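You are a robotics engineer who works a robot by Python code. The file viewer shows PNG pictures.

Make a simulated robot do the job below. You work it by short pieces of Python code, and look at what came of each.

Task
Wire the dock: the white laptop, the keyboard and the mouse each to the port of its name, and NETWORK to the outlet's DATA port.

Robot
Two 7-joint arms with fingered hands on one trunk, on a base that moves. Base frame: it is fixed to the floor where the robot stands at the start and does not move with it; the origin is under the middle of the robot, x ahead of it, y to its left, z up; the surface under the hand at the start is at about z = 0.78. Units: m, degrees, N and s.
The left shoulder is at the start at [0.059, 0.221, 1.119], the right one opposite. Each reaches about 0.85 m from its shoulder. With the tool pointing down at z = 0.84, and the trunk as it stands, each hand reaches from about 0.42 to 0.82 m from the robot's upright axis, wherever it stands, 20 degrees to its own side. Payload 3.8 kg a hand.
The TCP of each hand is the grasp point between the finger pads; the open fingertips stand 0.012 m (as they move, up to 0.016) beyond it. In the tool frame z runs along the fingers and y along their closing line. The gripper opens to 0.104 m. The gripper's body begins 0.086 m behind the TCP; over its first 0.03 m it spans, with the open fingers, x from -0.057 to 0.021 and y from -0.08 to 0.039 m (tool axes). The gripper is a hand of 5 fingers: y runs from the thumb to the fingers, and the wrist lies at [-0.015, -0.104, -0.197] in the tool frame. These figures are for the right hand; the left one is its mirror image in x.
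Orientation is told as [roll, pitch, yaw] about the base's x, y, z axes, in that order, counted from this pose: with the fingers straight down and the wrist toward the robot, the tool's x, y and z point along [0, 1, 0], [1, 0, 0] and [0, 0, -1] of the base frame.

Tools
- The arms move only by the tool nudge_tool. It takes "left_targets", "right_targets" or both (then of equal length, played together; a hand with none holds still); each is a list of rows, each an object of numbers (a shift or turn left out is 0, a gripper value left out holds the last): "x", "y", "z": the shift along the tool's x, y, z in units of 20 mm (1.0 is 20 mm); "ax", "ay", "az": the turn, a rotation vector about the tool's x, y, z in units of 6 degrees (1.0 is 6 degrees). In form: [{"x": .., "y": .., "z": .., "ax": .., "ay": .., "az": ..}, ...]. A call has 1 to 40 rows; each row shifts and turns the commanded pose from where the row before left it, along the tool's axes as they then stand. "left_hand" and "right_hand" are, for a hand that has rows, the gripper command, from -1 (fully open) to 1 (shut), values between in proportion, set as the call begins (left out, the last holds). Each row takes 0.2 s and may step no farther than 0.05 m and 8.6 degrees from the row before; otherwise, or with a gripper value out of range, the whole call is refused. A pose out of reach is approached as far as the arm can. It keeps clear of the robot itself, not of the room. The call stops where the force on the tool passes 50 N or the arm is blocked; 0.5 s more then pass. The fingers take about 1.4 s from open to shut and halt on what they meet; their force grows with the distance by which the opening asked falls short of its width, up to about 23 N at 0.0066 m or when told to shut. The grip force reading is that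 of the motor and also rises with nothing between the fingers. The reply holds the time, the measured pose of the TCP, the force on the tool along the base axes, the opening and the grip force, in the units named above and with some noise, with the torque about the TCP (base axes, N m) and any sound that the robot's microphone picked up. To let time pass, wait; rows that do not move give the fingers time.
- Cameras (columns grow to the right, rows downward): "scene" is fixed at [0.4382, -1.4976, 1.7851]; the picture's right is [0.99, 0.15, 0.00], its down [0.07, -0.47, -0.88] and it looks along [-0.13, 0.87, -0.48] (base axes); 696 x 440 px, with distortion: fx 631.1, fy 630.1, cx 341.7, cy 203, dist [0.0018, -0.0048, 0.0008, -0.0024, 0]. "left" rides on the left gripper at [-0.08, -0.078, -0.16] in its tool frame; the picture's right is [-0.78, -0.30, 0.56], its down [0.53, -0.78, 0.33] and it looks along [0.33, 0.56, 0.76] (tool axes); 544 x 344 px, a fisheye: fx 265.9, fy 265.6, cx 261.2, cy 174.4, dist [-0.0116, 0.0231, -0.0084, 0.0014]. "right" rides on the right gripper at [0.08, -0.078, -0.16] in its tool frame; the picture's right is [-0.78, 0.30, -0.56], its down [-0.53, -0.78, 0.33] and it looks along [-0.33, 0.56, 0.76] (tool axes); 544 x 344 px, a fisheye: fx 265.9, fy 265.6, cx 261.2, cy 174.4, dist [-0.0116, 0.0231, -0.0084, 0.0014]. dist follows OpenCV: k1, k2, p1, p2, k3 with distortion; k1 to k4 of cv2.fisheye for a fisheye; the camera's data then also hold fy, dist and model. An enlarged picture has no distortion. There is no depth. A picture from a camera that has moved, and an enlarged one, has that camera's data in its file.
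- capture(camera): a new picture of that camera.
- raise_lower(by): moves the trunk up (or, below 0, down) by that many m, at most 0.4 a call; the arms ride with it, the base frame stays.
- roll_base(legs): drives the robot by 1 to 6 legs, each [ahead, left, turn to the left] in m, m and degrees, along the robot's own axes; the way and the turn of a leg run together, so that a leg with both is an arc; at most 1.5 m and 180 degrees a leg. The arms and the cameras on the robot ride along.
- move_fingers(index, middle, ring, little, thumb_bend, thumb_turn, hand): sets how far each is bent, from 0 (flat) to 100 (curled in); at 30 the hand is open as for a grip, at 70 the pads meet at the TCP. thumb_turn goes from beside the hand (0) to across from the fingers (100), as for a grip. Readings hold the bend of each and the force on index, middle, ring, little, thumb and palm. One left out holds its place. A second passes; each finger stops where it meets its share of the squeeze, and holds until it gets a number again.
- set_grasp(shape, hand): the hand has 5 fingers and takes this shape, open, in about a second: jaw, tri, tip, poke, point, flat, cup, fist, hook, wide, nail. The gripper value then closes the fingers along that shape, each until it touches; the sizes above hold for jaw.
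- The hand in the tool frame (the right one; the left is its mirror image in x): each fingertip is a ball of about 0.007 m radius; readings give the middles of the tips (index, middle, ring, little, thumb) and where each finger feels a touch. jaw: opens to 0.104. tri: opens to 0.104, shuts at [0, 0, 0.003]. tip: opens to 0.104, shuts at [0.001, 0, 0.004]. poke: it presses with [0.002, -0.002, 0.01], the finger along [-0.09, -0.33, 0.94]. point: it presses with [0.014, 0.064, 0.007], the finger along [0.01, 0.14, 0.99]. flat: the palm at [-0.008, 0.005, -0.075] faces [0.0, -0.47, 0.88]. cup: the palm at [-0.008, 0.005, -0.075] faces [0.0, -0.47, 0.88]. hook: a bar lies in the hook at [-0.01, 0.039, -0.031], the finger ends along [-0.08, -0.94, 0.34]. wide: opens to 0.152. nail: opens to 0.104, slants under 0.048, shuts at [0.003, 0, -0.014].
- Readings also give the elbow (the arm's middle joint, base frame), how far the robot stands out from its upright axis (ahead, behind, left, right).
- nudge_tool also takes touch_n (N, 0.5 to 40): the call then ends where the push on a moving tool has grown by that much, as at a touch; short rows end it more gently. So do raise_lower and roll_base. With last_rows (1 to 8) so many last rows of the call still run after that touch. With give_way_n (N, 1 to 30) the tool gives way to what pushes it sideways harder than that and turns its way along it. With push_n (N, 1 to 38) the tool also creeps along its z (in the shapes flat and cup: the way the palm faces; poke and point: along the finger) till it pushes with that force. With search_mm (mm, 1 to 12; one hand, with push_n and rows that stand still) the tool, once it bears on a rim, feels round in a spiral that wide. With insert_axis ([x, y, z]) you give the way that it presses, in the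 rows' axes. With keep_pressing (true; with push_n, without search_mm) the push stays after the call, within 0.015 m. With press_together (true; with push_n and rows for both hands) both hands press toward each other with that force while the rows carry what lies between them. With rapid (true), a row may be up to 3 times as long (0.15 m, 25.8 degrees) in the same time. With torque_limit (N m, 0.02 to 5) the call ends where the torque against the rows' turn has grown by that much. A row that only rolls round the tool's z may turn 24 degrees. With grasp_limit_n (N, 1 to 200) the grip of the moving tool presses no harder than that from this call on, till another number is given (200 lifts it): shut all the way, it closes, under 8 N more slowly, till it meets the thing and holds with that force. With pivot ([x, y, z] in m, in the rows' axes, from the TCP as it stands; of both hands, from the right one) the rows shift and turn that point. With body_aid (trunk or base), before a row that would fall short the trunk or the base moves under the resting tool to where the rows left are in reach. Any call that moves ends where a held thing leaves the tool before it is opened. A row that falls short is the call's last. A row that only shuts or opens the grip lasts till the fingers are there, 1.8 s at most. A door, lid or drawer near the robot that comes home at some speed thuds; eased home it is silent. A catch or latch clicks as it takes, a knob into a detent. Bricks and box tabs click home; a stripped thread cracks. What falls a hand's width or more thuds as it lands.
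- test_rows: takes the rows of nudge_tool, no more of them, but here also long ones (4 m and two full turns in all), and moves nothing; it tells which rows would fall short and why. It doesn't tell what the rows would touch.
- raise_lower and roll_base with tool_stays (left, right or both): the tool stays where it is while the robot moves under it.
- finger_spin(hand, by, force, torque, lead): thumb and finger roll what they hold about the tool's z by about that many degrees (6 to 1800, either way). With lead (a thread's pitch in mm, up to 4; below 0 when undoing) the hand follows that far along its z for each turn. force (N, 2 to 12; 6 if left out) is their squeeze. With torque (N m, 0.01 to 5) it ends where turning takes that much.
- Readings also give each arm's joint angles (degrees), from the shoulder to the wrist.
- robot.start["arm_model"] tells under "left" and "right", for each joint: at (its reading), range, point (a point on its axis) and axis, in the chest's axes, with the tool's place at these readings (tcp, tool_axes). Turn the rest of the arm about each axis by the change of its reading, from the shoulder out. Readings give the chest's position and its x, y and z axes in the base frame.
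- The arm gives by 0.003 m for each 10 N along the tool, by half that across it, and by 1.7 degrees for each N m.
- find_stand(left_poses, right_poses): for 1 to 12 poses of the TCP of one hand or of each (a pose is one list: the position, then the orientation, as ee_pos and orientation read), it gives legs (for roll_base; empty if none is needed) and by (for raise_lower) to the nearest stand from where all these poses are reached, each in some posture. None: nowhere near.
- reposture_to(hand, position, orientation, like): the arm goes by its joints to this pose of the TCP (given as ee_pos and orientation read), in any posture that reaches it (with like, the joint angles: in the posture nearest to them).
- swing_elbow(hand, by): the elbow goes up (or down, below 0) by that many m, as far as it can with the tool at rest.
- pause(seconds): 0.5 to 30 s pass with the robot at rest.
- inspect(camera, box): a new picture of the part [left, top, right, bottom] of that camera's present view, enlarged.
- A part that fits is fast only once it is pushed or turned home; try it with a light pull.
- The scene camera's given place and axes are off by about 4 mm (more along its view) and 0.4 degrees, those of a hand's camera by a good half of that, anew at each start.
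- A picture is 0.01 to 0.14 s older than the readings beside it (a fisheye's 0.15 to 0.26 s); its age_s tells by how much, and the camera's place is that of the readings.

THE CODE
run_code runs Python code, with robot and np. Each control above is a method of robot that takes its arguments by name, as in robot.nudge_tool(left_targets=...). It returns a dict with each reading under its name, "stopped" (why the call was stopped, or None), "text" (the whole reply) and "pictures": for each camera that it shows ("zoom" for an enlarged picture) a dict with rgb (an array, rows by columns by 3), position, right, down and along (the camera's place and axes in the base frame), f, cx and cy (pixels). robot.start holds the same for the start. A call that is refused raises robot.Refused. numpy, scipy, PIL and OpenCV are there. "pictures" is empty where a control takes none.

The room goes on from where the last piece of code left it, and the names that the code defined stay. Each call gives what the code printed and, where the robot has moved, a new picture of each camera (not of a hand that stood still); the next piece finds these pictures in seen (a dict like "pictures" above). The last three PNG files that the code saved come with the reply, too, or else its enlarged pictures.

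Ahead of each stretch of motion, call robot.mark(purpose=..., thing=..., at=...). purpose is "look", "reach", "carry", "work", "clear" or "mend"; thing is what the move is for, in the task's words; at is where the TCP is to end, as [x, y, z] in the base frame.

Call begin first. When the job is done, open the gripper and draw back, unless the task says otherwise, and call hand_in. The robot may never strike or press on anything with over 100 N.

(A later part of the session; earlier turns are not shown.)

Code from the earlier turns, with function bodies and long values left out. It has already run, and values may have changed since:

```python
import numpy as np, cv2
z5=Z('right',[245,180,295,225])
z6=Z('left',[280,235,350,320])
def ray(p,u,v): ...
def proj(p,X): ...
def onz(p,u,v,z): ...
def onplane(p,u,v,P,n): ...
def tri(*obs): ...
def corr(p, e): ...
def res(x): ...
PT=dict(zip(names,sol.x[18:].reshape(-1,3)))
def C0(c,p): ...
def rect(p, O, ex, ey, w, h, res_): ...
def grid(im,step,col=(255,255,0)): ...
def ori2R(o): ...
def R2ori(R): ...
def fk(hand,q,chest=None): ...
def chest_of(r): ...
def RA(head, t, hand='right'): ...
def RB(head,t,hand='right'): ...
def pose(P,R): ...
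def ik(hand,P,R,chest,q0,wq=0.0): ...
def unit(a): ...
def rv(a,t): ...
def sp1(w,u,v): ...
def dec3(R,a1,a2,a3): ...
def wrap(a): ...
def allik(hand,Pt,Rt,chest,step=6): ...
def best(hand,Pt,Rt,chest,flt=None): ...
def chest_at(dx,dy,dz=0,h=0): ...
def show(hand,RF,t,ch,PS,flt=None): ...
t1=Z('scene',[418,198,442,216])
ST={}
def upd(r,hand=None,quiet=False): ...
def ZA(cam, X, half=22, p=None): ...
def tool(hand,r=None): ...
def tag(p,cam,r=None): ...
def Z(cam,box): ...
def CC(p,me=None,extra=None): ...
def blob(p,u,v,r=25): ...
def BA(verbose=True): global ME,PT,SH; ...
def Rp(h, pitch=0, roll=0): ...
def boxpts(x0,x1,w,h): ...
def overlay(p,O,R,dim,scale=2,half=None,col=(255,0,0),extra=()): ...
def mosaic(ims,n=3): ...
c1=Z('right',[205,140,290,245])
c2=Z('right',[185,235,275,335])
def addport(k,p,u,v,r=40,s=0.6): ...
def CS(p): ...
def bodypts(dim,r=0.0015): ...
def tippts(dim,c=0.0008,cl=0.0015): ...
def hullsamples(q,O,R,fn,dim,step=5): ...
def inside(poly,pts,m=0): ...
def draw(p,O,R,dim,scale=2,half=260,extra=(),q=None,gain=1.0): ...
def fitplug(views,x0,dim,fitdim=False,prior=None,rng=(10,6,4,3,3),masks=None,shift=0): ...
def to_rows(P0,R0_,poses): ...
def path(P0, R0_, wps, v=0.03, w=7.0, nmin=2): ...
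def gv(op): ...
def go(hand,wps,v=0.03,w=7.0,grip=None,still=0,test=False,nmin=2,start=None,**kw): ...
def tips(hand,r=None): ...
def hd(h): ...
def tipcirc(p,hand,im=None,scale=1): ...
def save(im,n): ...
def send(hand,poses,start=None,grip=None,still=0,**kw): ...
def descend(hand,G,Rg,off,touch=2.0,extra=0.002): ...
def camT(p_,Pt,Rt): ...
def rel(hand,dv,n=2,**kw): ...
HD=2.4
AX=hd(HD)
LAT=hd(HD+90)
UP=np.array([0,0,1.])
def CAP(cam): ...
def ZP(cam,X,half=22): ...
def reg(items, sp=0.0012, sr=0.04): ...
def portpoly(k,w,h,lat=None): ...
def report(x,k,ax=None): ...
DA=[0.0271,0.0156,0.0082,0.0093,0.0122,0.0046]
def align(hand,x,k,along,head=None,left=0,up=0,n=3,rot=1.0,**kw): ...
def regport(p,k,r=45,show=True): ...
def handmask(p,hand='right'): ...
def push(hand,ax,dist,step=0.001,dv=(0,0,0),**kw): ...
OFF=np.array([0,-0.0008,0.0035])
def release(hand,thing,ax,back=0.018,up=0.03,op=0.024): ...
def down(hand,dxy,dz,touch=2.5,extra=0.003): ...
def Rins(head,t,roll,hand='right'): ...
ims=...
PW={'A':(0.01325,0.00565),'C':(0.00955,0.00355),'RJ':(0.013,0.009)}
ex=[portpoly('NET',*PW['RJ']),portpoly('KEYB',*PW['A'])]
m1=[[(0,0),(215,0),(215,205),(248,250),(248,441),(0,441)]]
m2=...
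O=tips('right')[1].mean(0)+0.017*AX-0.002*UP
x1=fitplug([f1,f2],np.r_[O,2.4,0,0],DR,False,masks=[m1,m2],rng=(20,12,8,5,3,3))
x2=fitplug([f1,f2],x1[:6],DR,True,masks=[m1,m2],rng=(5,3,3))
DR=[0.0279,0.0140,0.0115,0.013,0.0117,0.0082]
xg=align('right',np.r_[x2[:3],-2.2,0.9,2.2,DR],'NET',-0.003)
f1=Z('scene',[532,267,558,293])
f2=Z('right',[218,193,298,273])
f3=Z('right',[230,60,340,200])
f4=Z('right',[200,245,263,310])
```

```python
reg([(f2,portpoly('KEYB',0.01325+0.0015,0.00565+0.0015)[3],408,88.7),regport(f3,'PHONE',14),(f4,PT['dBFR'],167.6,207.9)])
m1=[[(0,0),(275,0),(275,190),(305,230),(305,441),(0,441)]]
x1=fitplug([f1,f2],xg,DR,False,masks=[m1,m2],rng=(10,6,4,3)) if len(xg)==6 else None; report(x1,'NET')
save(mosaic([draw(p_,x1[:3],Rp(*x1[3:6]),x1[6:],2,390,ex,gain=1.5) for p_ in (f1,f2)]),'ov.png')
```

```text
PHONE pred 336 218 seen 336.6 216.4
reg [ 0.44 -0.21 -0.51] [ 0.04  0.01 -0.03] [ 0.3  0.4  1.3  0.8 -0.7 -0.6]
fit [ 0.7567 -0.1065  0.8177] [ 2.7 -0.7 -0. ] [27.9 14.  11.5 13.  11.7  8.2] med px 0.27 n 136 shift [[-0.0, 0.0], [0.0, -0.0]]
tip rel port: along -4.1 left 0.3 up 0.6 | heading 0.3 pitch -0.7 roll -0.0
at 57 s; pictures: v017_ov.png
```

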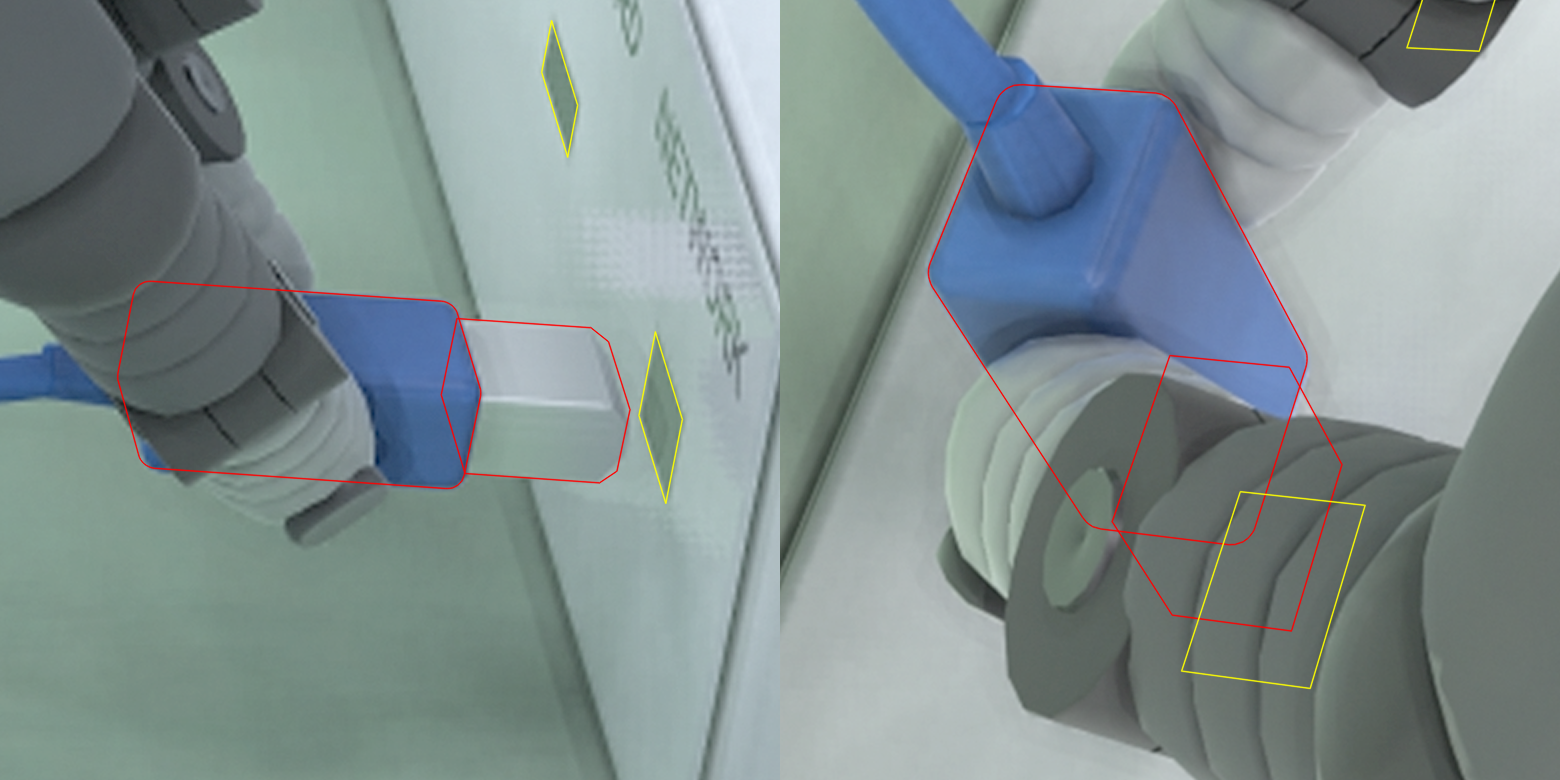

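```python
robot.mark(purpose='work',thing='network cable plug',at=(tool('right')[0]+AX*0.018).tolist())
r=push('right',AX,0.026,0.0014,dv=-LAT*0.0003-UP*0.0005,touch_n=15,still=2)
f1=Z('scene',[532,267,558,293]); f2=Z('right',[218,193,298,273])
```

```text
right t 61.5 stop stopped in row 20 (right hand): the force on the tool changed by as much as was asked; the commanded pose now lies on the row's line, as far along as the tool got pos [0.7564, -0.1054, 0.8251] ori [-33.5, -2.6, 96.9] F [-6.7, -1.1, -0.2] T [-0.02, 0.01, 0.0] open 0.0061 grip 17.8 ff [18.3, 0.1, 0.1, 0.1, 19.7, 0.1] q [70.7, 37.5, -65.1, 74.1, 98.1, -48.0, -88.7]
  rows 21 err mm [-7.3  0.1  0.1] deg [0.25 0.43 0.02]
   ['heard: snap', "stopped in row 20 (right hand): the force on the tool changed by as much as was asked; the commanded pose now lies on the row's line, as far along as the tool got", 'right_touch: [[0.0006, 0.0074, 0.005], -, -, -, [0.0003, -0.008, 0.0026]]']
  moved 18.7 tips [0.001, 0.0098, 0.0058] [0.0017, -0.0131, 0.0032]
scene [532, 267, 558, 293] 14.75 times
right [218, 193, 298, 273] 6.32 times;
at 62 s; pictures: scene, right, 134_zoom.png, 135_zoom.png
```

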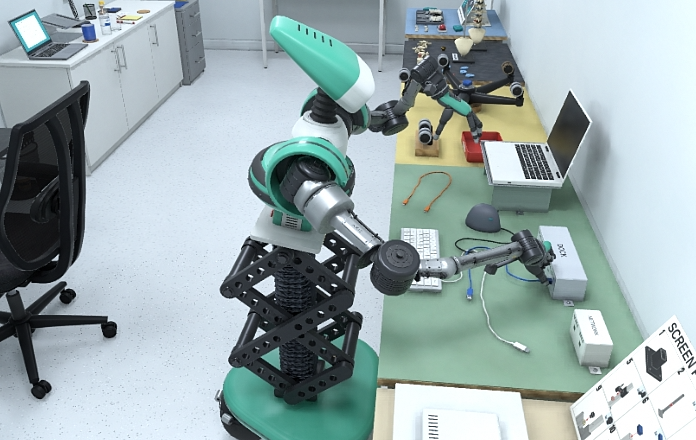

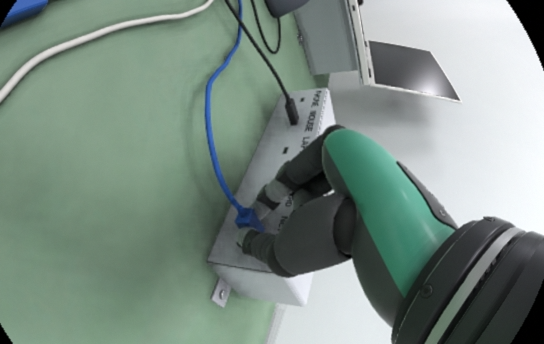

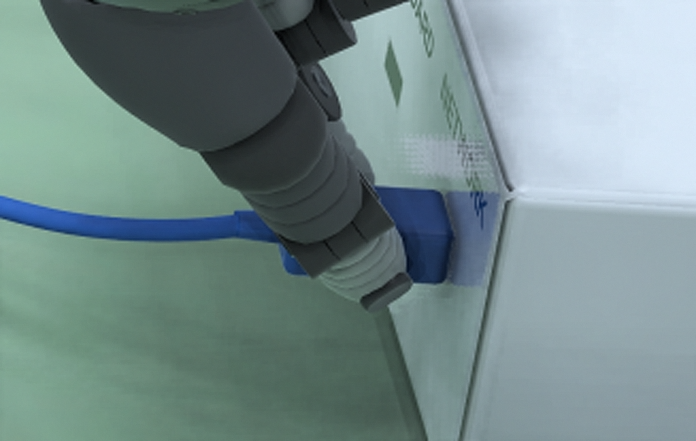

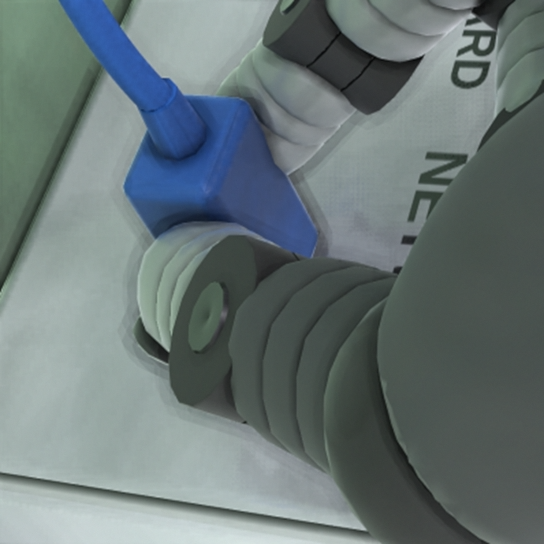

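```python
r=push('right',-AX,0.0062,0.002,still=3)
f1=Z('scene',[532,267,558,293]); g2=Z('scene',[508,336,534,358])
xw=fitplug([z5,g2],[0.6885,-0.3405,0.7825,-34,0,0],DA,False,shift=2,rng=(20,12,8,4,3))
save(f1['rgb'],'f1.png'); save(mosaic([draw(p_,xw[:3],Rp(*xw[3:6]),xw[6:],2,260) for p_ in (z5,g2)]),'ov.png')
```

```text
right t 63.0 stop None pos [0.7535, -0.1065, 0.823] ori [-33.6, -2.4, 96.9] F [3.0, -2.3, 1.6] T [0.0, -0.02, -0.08] open 0.0059 grip 17.8 ff [17.1, 0.0, 0.0, 0.1, 19.0, 0.1] q [70.3, 38.2, -65.0, 75.3, 97.6, -47.4, -88.1]
  rows 7 err mm [ 3.3 -0.8 -2.1] deg [-0.19 -0.12 -0.  ]
   ['right_mean force: [1.73, -1.9, 0.81]', 'right_touch: [[0.0002, 0.0067, 0.0044], -, -, -, [-0.0004, -0.0084, 0.0025]]']
  moved 2.9 tips [0.001, 0.0098, 0.0058] [0.0001, -0.0127, 0.0034]
scene [532, 267, 558, 293] 14.75 times
scene [508, 336, 534, 358] 14.75 times
fit [ 0.6884 -0.3413  0.7829] [-32.    0.4   4.6] [27.1 15.6  8.2  9.3 12.2  4.6] med px 0.46 n 193 shift [[-0.2, 1.4], [0.4, -0.2]]
at 63 s; pictures: scene, v018_f1.png, v019_ov.png
```

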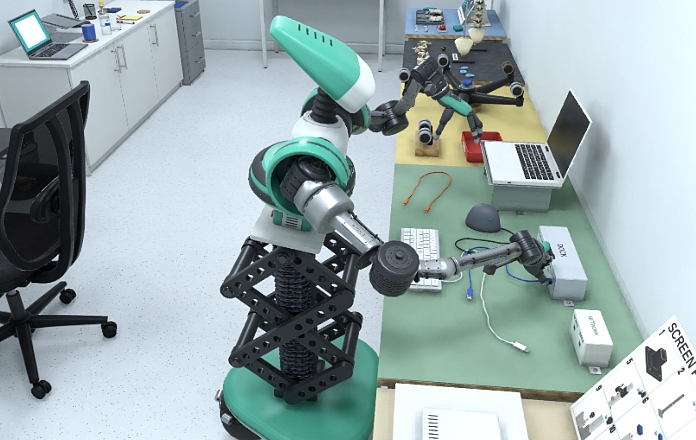

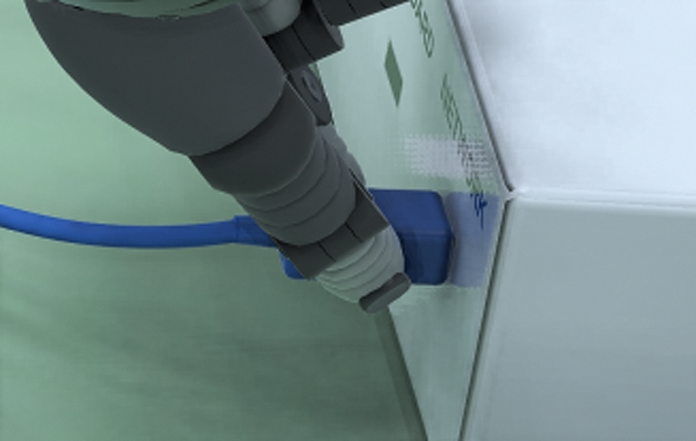

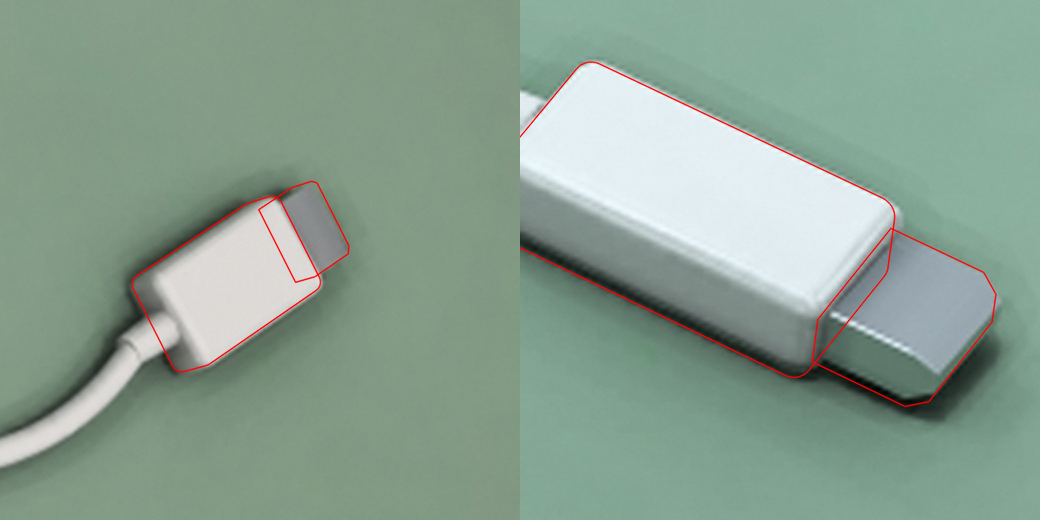

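```python
r=release('right','network cable plug',AX,op=0.025)
Rg=RA(xw[3],42); G=xw[:3]-0.017*hd(xw[3]); G[2]=0.7885; T=G-Rg@OFF; print(G)
robot.mark(purpose='reach',thing='keyboard plug',at=T.tolist())
wps=[(np.array([0.70,-0.2,0.865]),RA(-14,38)),(T+[0.002,0.012,0.04],RA(-30,42)),(T+[0,0,0.016],Rg)]
r=go('right',wps,v=0.03,w=7,still=1); print(tips('right'))
d1=Z('right',[205,180,285,270]); d2=Z('scene',[498,322,538,359]); d4=Z('scene',[515,240,560,295])
save(mosaic([tipcirc(p_,'right',draw(p_,xw[:3],Rp(xw[3]),DA,1,None)) for p_ in (d1,d2)]),'ov.png'); save(d4['rgb'],'m.png')
```

```text
right t 65.6 stop None pos [0.7335, -0.107, 0.8545] ori [-33.5, -2.5, 97.0] F [0.0, -0.2, 0.3] T [0.0, 0.02, -0.01] open 0.025 grip 0.1 ff [0.1, 0.0, 0.0, 0.0, 0.1, 0.0] q [71.3, 42.7, -64.6, 83.6, 95.8, -48.6, -81.8]
  rows 7 err mm [-2.   0.3  1.5] deg [0.09 0.11 0.1 ]
[ 0.674  -0.3323  0.7885]
right t 68.2 stop None pos [0.6728, -0.33, 0.8052] ori [-41.8, 0.2, 58.2] F [-0.2, 0.3, 0.0] T [-0.04, -0.01, -0.01] open 0.025 grip 0.2 ff [0.0, 0.1, 0.0, 0.0, 0.1, 0.1] q [54.4, 76.2, -65.2, 108.5, 43.9, -25.4, -19.3]
  rows 12 err mm [ 0.4  0.4 -1.9] deg [-0.06  0.28  0.21]
   ["right joints allow a turn about the tool's z of: [0.0, -210.0]"]
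(array([[ 0.0004,  0.0202,  0.0033],
       [ 0.    , -0.0205,  0.0029]]), array([[ 0.6851, -0.3138,  0.8024],
       [ 0.6636, -0.3484,  0.8031]]))
right [205, 180, 285, 270] 5.65 times;
scene [498, 322, 538, 359] 11.87 times
scene [515, 240, 560, 295] 7.99 times;
at 68 s; pictures: scene, right, v020_ov.png, v021_m.png
```

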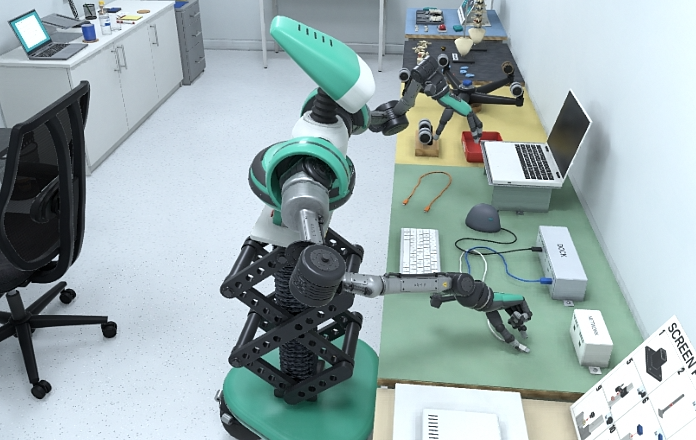

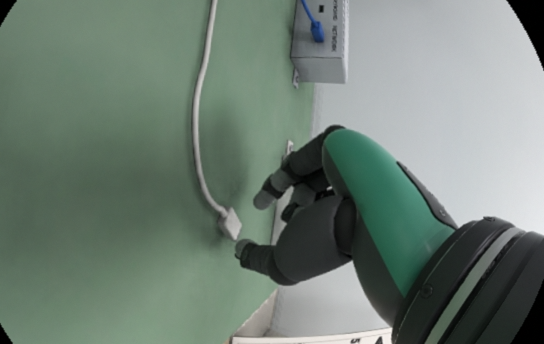

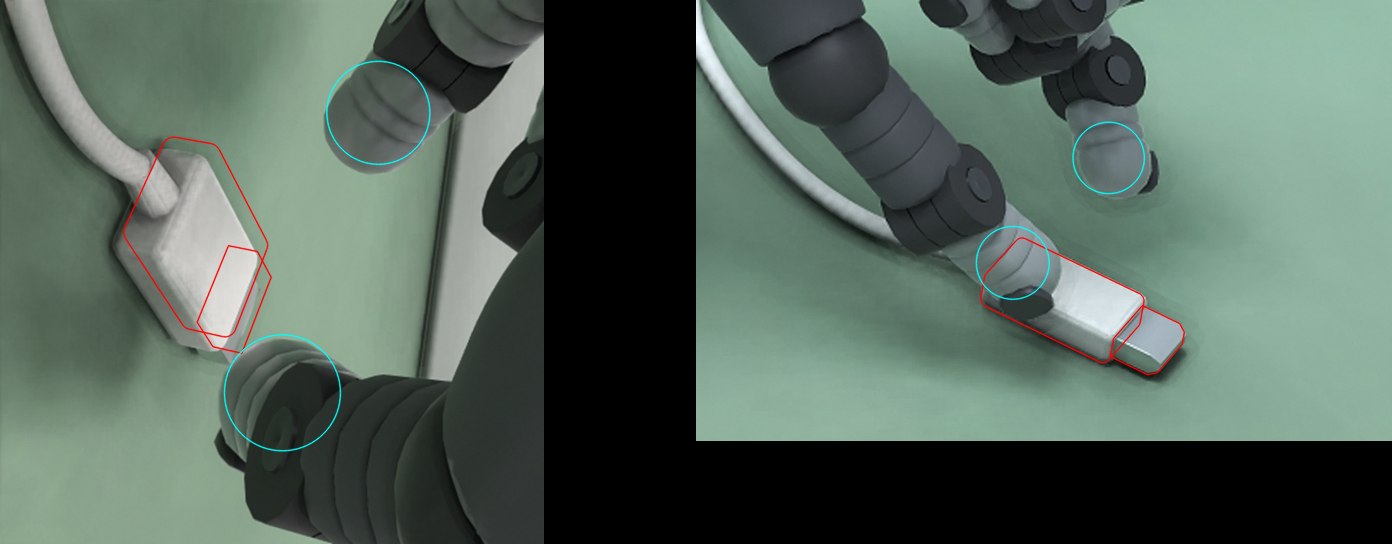

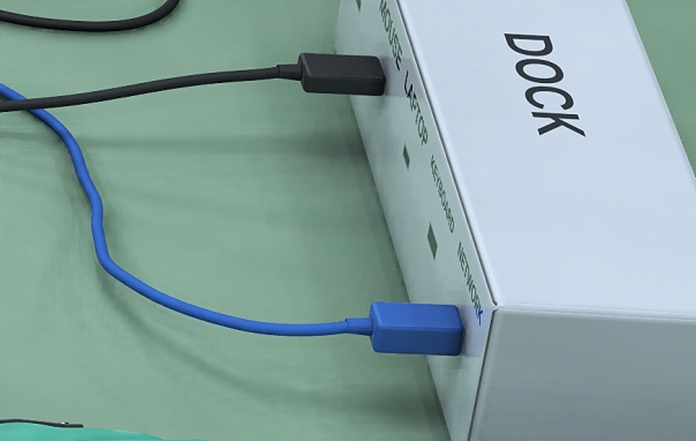

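```python
r=down('right',[-0.0005,-0.0006],0.016,touch=3.0,extra=0.002); print(tips('right'))
d1=Z('right',[218,193,298,273]); d2=Z('scene',[505,333,535,360])
```

```text
right t 71.0 stop stopped in row 11 (right hand): the force on the tool changed by as much as was asked; the commanded pose now lies on the row's line, as far along as the tool got pos [0.6735, -0.3306, 0.7919] ori [-42.0, 0.0, 58.0] F [0.5, 0.4, 1.0] T [-0.02, 0.01, 0.02] open 0.0238 grip 0.1 ff [1.0, 0.1, 0.1, 0.0, 1.0, 0.1] q [52.3, 75.1, -65.0, 107.2, 40.1, -24.0, -16.8]
  rows 11 err mm [1.2 0.  4.9] deg [ 0.06 -0.28 -0.2 ]
   ["stopped in row 11 (right hand): the force on the tool changed by as much as was asked; the commanded pose now lies on the row's line, as far along as the tool got", 'right_touch: [[0.0031, 0.0226, 0.0128], -, -, -, [0.0037, -0.0232, 0.0121]]']
(array([[ 0.0004,  0.0202,  0.0033],
       [ 0.0006, -0.0197,  0.003 ]]), array([[ 0.6858, -0.3145,  0.7892],
       [ 0.6644, -0.3481,  0.7893]]))
right [218, 193, 298, 273] 6.32 times;
scene [505, 333, 535, 360] 14.75 times
at 71 s; pictures: scene, right, 148_zoom.png, 149_zoom.png
```

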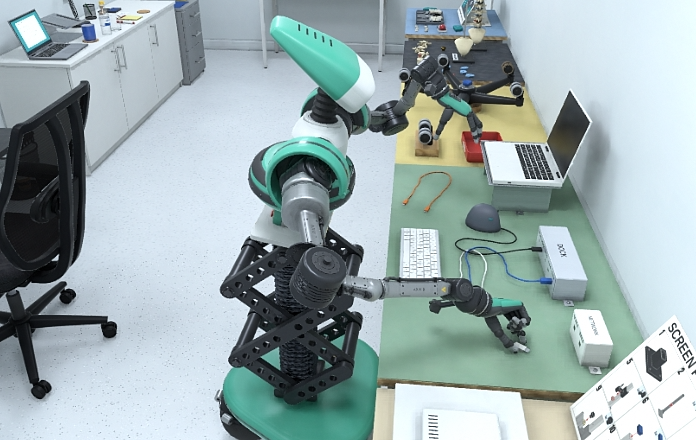

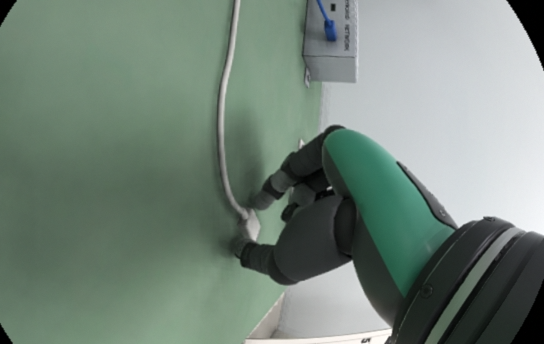

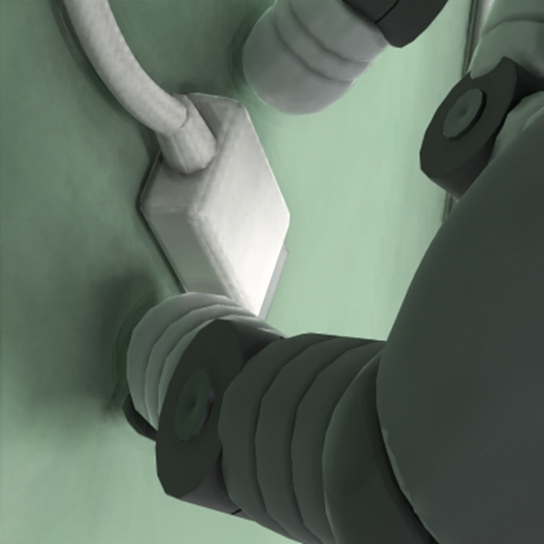

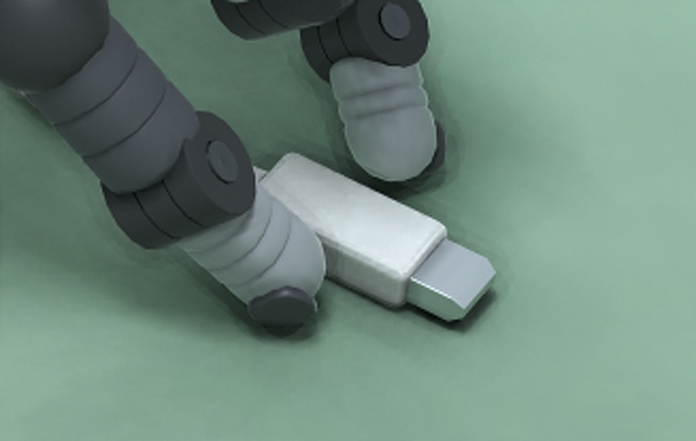

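```python
r=rel('right',[0,0,-0.0018],2,still=1)
r=send('right',[],grip=1.0,still=3,grasp_limit_n=18); print(tips('right'))
d1=Z('right',[218,193,298,273]); d2=Z('scene',[505,333,535,360])
```

```text
right t 72.0 stop None pos [0.6736, -0.3305, 0.7916] ori [-42.0, 0.0, 58.0] F [0.9, 0.3, 2.3] T [-0.04, 0.0, 0.01] open 0.0263 grip 0.1 ff [0.1, 0.1, 0.1, 0.0, 2.7, 0.1] q [52.2, 75.0, -65.0, 107.2, 39.9, -24.0, -16.7]
  rows 3 err mm [0.1 0.1 1.5] deg [0. 0. 0.]
   ['right_touch: [-, -, -, -, [0.0033, -0.0235, 0.0119]]']
right t 73.2 stop None pos [0.6731, -0.3301, 0.7923] ori [-42.1, -0.2, 58.3] F [1.9, 2.4, 4.5] T [0.06, -0.11, -0.02] open 0.01 grip 18.3 ff [13.9, 0.1, 0.1, 0.0, 9.6, 0.0] q [52.1, 75.1, -64.9, 107.1, 39.8, -23.6, -16.6]
   ['right_mean force: [-0.1, 0.96, 4.19]', 'right_touch: [[0.0011, 0.0106, 0.0065], -, -, -, [0.001, -0.0074, 0.004]]']
(array([[ 0.0002,  0.0124,  0.0038],
       [ 0.    , -0.0116,  0.0032]]), array([[ 0.6817, -0.3208,  0.7894],
       [ 0.6688, -0.3411,  0.7899]]))
right [218, 193, 298, 273] 6.32 times;
scene [505, 333, 535, 360] 14.75 times
at 73 s; pictures: scene, right, 153_zoom.png, 154_zoom.png
```

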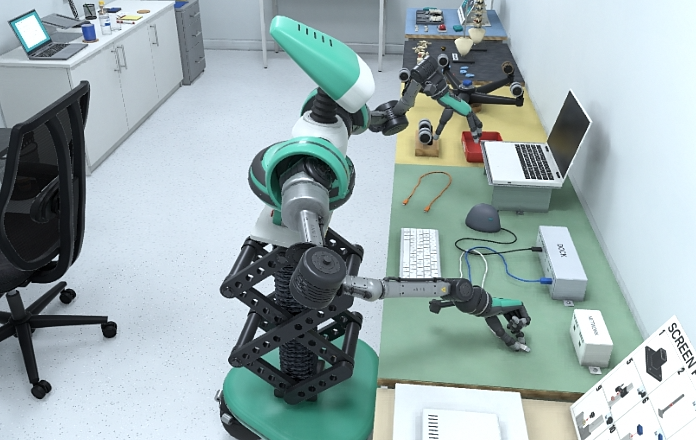

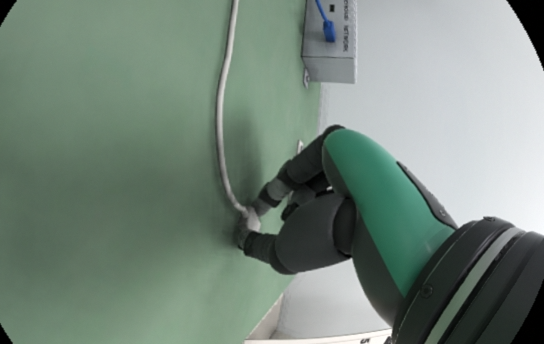

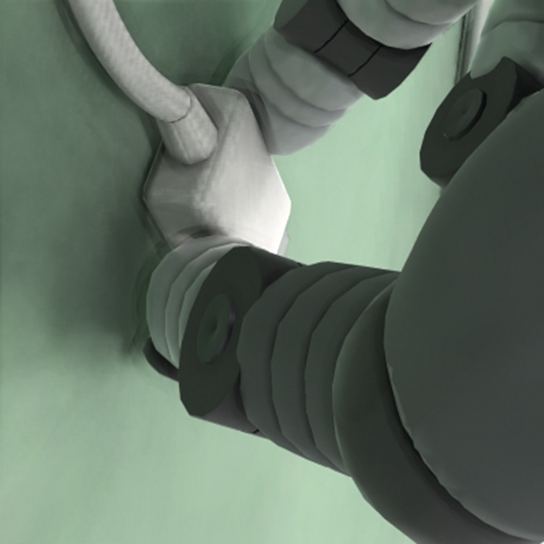

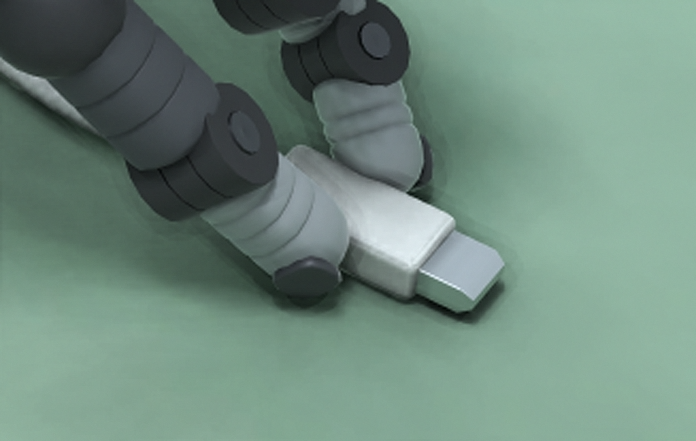

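```python
Pt,Rt=tool('right'); Ri=Rins(HD+1,42,4.0)
T=PT['KEYB']-AX*(0.017+0.0093+0.012)+UP*0.005-Ri@[0,-0.001,0.004]
wps=[(Pt+[0,0.001,0.018],Rt),(np.array([0.69,-0.27,0.86]),RA(-22,42)),(np.array([0.712,-0.13,0.875]),Rins(-5,42,3)),(T+[-0.008,-0.004,0.018],Ri),(T,Ri)]
go('right',wps,v=0.02,test=True)
robot.mark(purpose='carry',thing='keyboard plug',at=T.tolist())
r=go('right',wps,v=0.02,w=7,still=2); print(tips('right'))
f1=ZP('scene',PT['KEYB']-0.015*AX,13); f2=Z('right',[218,193,298,273]); f3=Z('right',[205,255,305,344]); 
```

```text
19 every row is in reach
right fingertips at the last pose, as now bent (base frame): [[0.734, -0.045, 0.819], [0.706, -0.066, 0.862], [0.713, -0.07, 0.88], [0.718, -0.071, 0.891], [0.735, -0.07, 0.818]]
right t 74.3 stop stopped in row 4 (right hand): the held thing left the tool; the commanded pose is now the measured one pos [0.6733, -0.3276, 0.8133] ori [-41.7, 0.1, 58.8] F [1.2, 0.4, 0.9] T [-0.03, -0.04, 0.01] open 0.0001 grip 8.4 ff [0.1, 0.0, 0.0, 0.0, 0.0, 0.0] q [54.8, 76.4, -64.8, 109.1, 45.7, -25.9, -20.9]
  rows 21 err mm [ -57.4 -270.6  -11.6] deg [ -3.97   1.3  -34.57]
   ["right joints allow a turn about the tool's z of: [0.0, -210.0]", 'stopped in row 4 (right hand): the held thing left the tool; the commanded pose is now the measured one']
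(array([[ 0.0011,  0.0061,  0.0043],
       [-0.0004, -0.0051,  0.0034]]), array([[ 0.6782, -0.3234,  0.8093],
       [ 0.6728, -0.3333,  0.811 ]]))
scene [529, 256, 555, 282] 14.75 times
right [218, 193, 298, 273] 6.32 times;
right [205, 255, 305, 344] 4.60 times;
at 74 s; pictures: scene, right, 159_zoom.png, 160_zoom.png, 161_zoom.png
```

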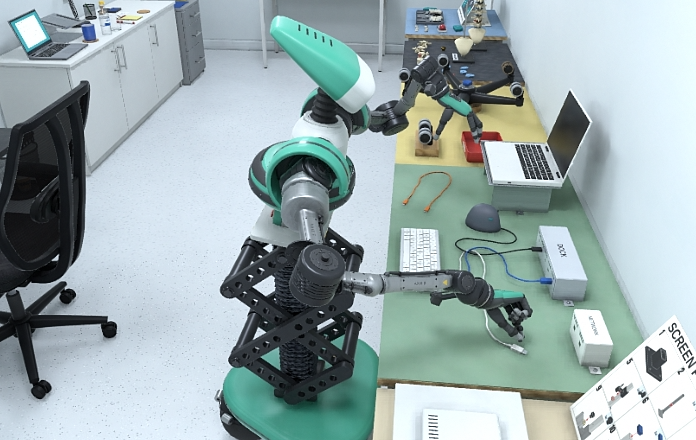

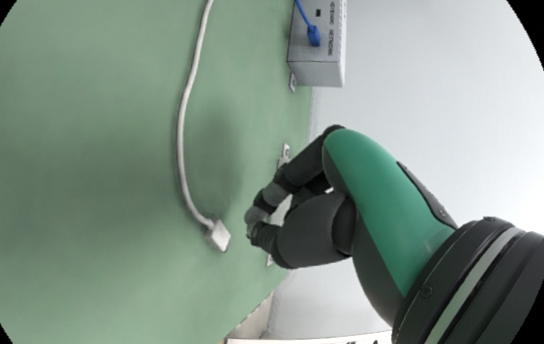

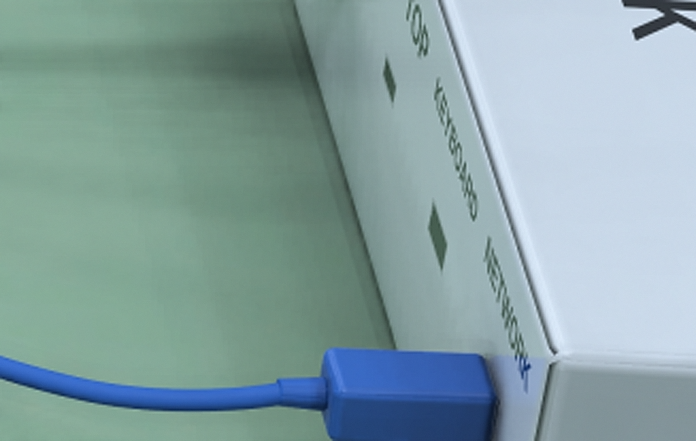

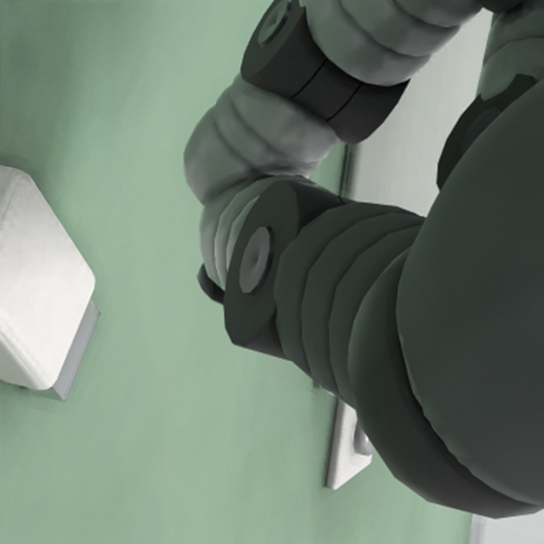

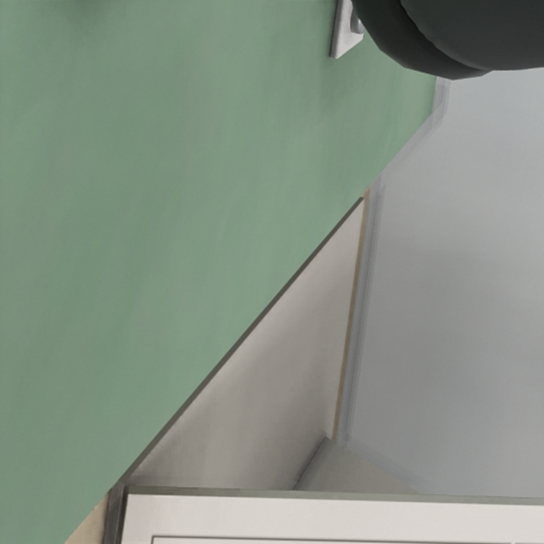

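```python
mk=[[(215,0),(460,0),(460,150),(275,160),(235,90)],[(140,250),(200,228),(290,252),(544,252),(544,544),(100,544)]]
ms=[[(0,0),(280,0),(295,170),(355,205),(350,300),(0,441)],[(310,60),(440,60),(440,195),(330,175)]]
print(d1['position'],d2['position'])
xh=fitplug([d1,d2],np.r_[xw[:3]+[0.001,0.001,0],xw[3],0,0],DA,False,masks=[mk,ms],rng=(20,12,8,5,3),shift=3)
save(mosaic([draw(p_,xh[:3],Rp(*xh[3:6]),DA,2,390,gain=1.4) for p_ in (d1,d2)]),'ov.png')
w1=Z('scene',[503,335,531,360]); w2=Z('right',[190,205,245,265])
xw=fitplug([w1,w2],np.r_[xw[:3]+[-0.008,-0.004,0],-36,0,0],DA,False,rng=(30,20,12,8,5,3),shift=3,prior=[.01,.01,.001,10,2,2])
save(mosaic([draw(p_,xw[:3],Rp(*xw[3:6]),DA,1,None) for p_ in (w1,w2)]),'ov2.png')
xo1=fitplug([z6,t1],[0.4425,0.277,0.782,-105,0,0],[0.024,0.012,0.007,0.007,0.0083,0.0026],True,shift=3,rng=(20,12,8,4,3))
save(mosaic([draw(p_,xo1[:3],Rp(*xo1[3:6]),xo1[6:],3,300) for p_ in (z6,t1)]),'ov3.png')
```

```text
[ 0.4901 -0.3084  0.8543] [ 0.4382 -1.4976  1.7851]
fit [ 0.6895 -0.3398  0.7834] [-32.2   0.4  -0.2] [27.1 15.6  8.2  9.3 12.2  4.6] med px 0.4 n 126 shift [[-0.9, 0.1], [3.3, -1.1]]
scene [503, 335, 531, 360] 14.75 times
right [190, 205, 245, 265] 7.63 times;
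fit [ 0.6824 -0.3491  0.7837] [-31.   -0.1   1.3] [27.1 15.6  8.2  9.3 12.2  4.6] med px 0.76 n 291 shift [[-0.9, 0.4], [-9.7, 0.6]]
fit [0.4401 0.2773 0.7819] [-107.     0.7    0.6] [24.4 11.9  6.6  7.1  8.1  2.5] med px 0.24 n 99 shift [[-1.1, -1.2], [-1.8, 0.2]]
at 74 s; pictures: v022_ov.png, v023_ov2.png, v024_ov3.png
```

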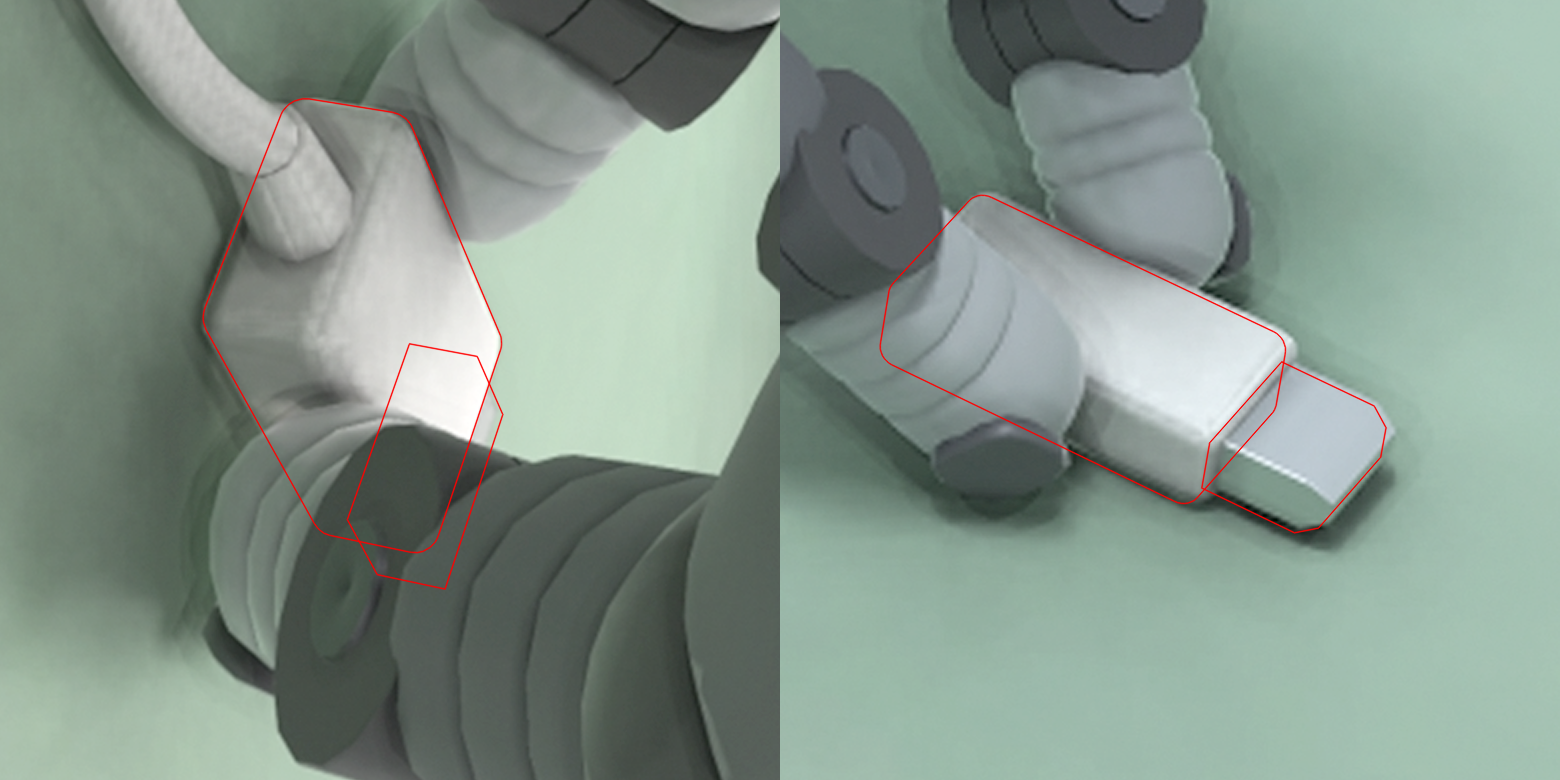

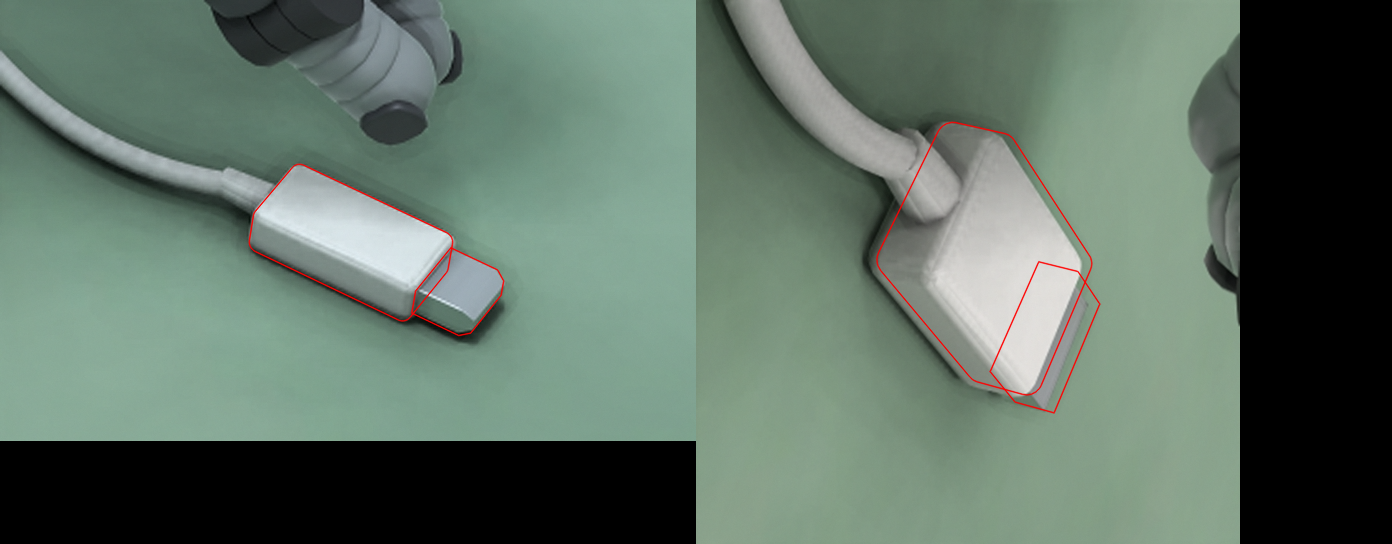

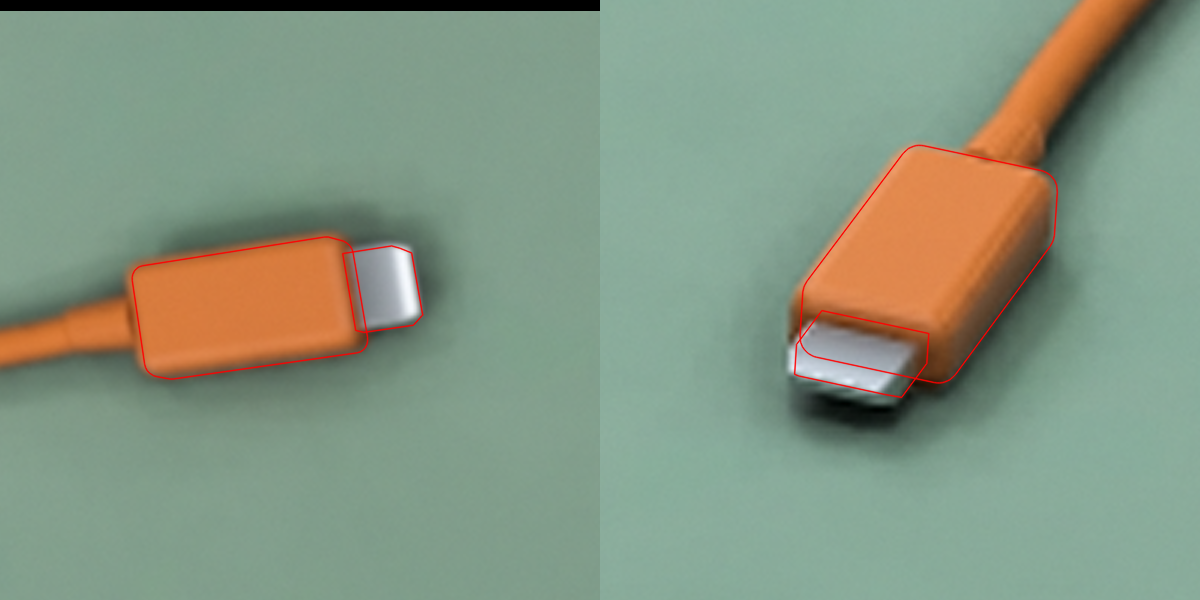

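```python
Rg=RA(xw[3],42); G=xw[:3]-0.018*hd(xw[3]); G[2]=0.7885; print(G)
robot.mark(purpose='mend',thing='keyboard plug',at=G.tolist())
r=upd(robot.set_grasp(shape='nail',hand='right'),'right'); print(ST['right_fingertips'],ST['right_bend'])
r=go('right',[(G+[0,0,0.02]-Rg@[0.002,-0.001,-0.005],Rg)],v=0.01,grip=gv(0.026),still=4); print(ST['right_fingertips'],ST['right_bend'],tips('right')[1])
d1=Z('right',[205,170,300,275]); d2=Z('scene',[495,318,540,360])
save(mosaic([tipcirc(p_,'right',draw(p_,xw[:3],Rp(xw[3]),DA,1,None,gain=1.4)) for p_ in (d1,d2)]),'ov.png')
```

```text
[ 0.667  -0.3398  0.7885]
right t 75.2 stop None pos [0.6731, -0.3275, 0.8136] ori [-41.8, 0.2, 58.8] F [0.0, 0.1, 0.0] T [0.02, -0.03, 0.0] open 0.0936 grip 0.1 ff [0.1, 0.0, 0.0, 0.1, 0.1, 0.1] q [54.8, 76.4, -64.8, 109.1, 45.6, -25.9, -20.9]
[[0.0002, 0.0513, 0.0046], [-0.0086, -0.004, -0.0462], [-0.0247, -0.0072, -0.0549], [-0.0376, -0.0086, -0.0624], [-0.0001, -0.0541, 0.0034]] [34.0, 93.0, 95.0, 97.0, 35.0, 98.0]
right t 77.2 stop None pos [0.6719, -0.3409, 0.8049] ori [-41.8, 0.2, 59.3] F [0.1, 0.3, -0.4] T [-0.01, 0.0, 0.01] open 0.0292 grip 3.8 ff [0.0, 0.1, 0.1, 0.1, 0.1, 0.0] q [54.6, 77.6, -65.9, 107.4, 48.9, -22.8, -24.6]
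  rows 6 err mm [ 0.3  0.5 -1.2] deg [-0.07  0.27  0.32]
   ["right joints allow a turn about the tool's z of: [0.0, -210.0]"]
[[0.002, 0.0197, -0.0135], [-0.0086, -0.004, -0.0462], [-0.0247, -0.0072, -0.0549], [-0.0376, -0.0086, -0.0624], [0.0024, -0.0232, -0.0156]] [71.0, 93.0, 95.0, 96.0, 50.0, 100.0] [[ 0.673  -0.3186  0.8136]
 [ 0.6496 -0.3546  0.815 ]]
right [205, 170, 300, 275] 4.85 times;
scene [495, 318, 540, 360] 10.47 times
at 77 s; pictures: scene, right, v025_ov.png
```

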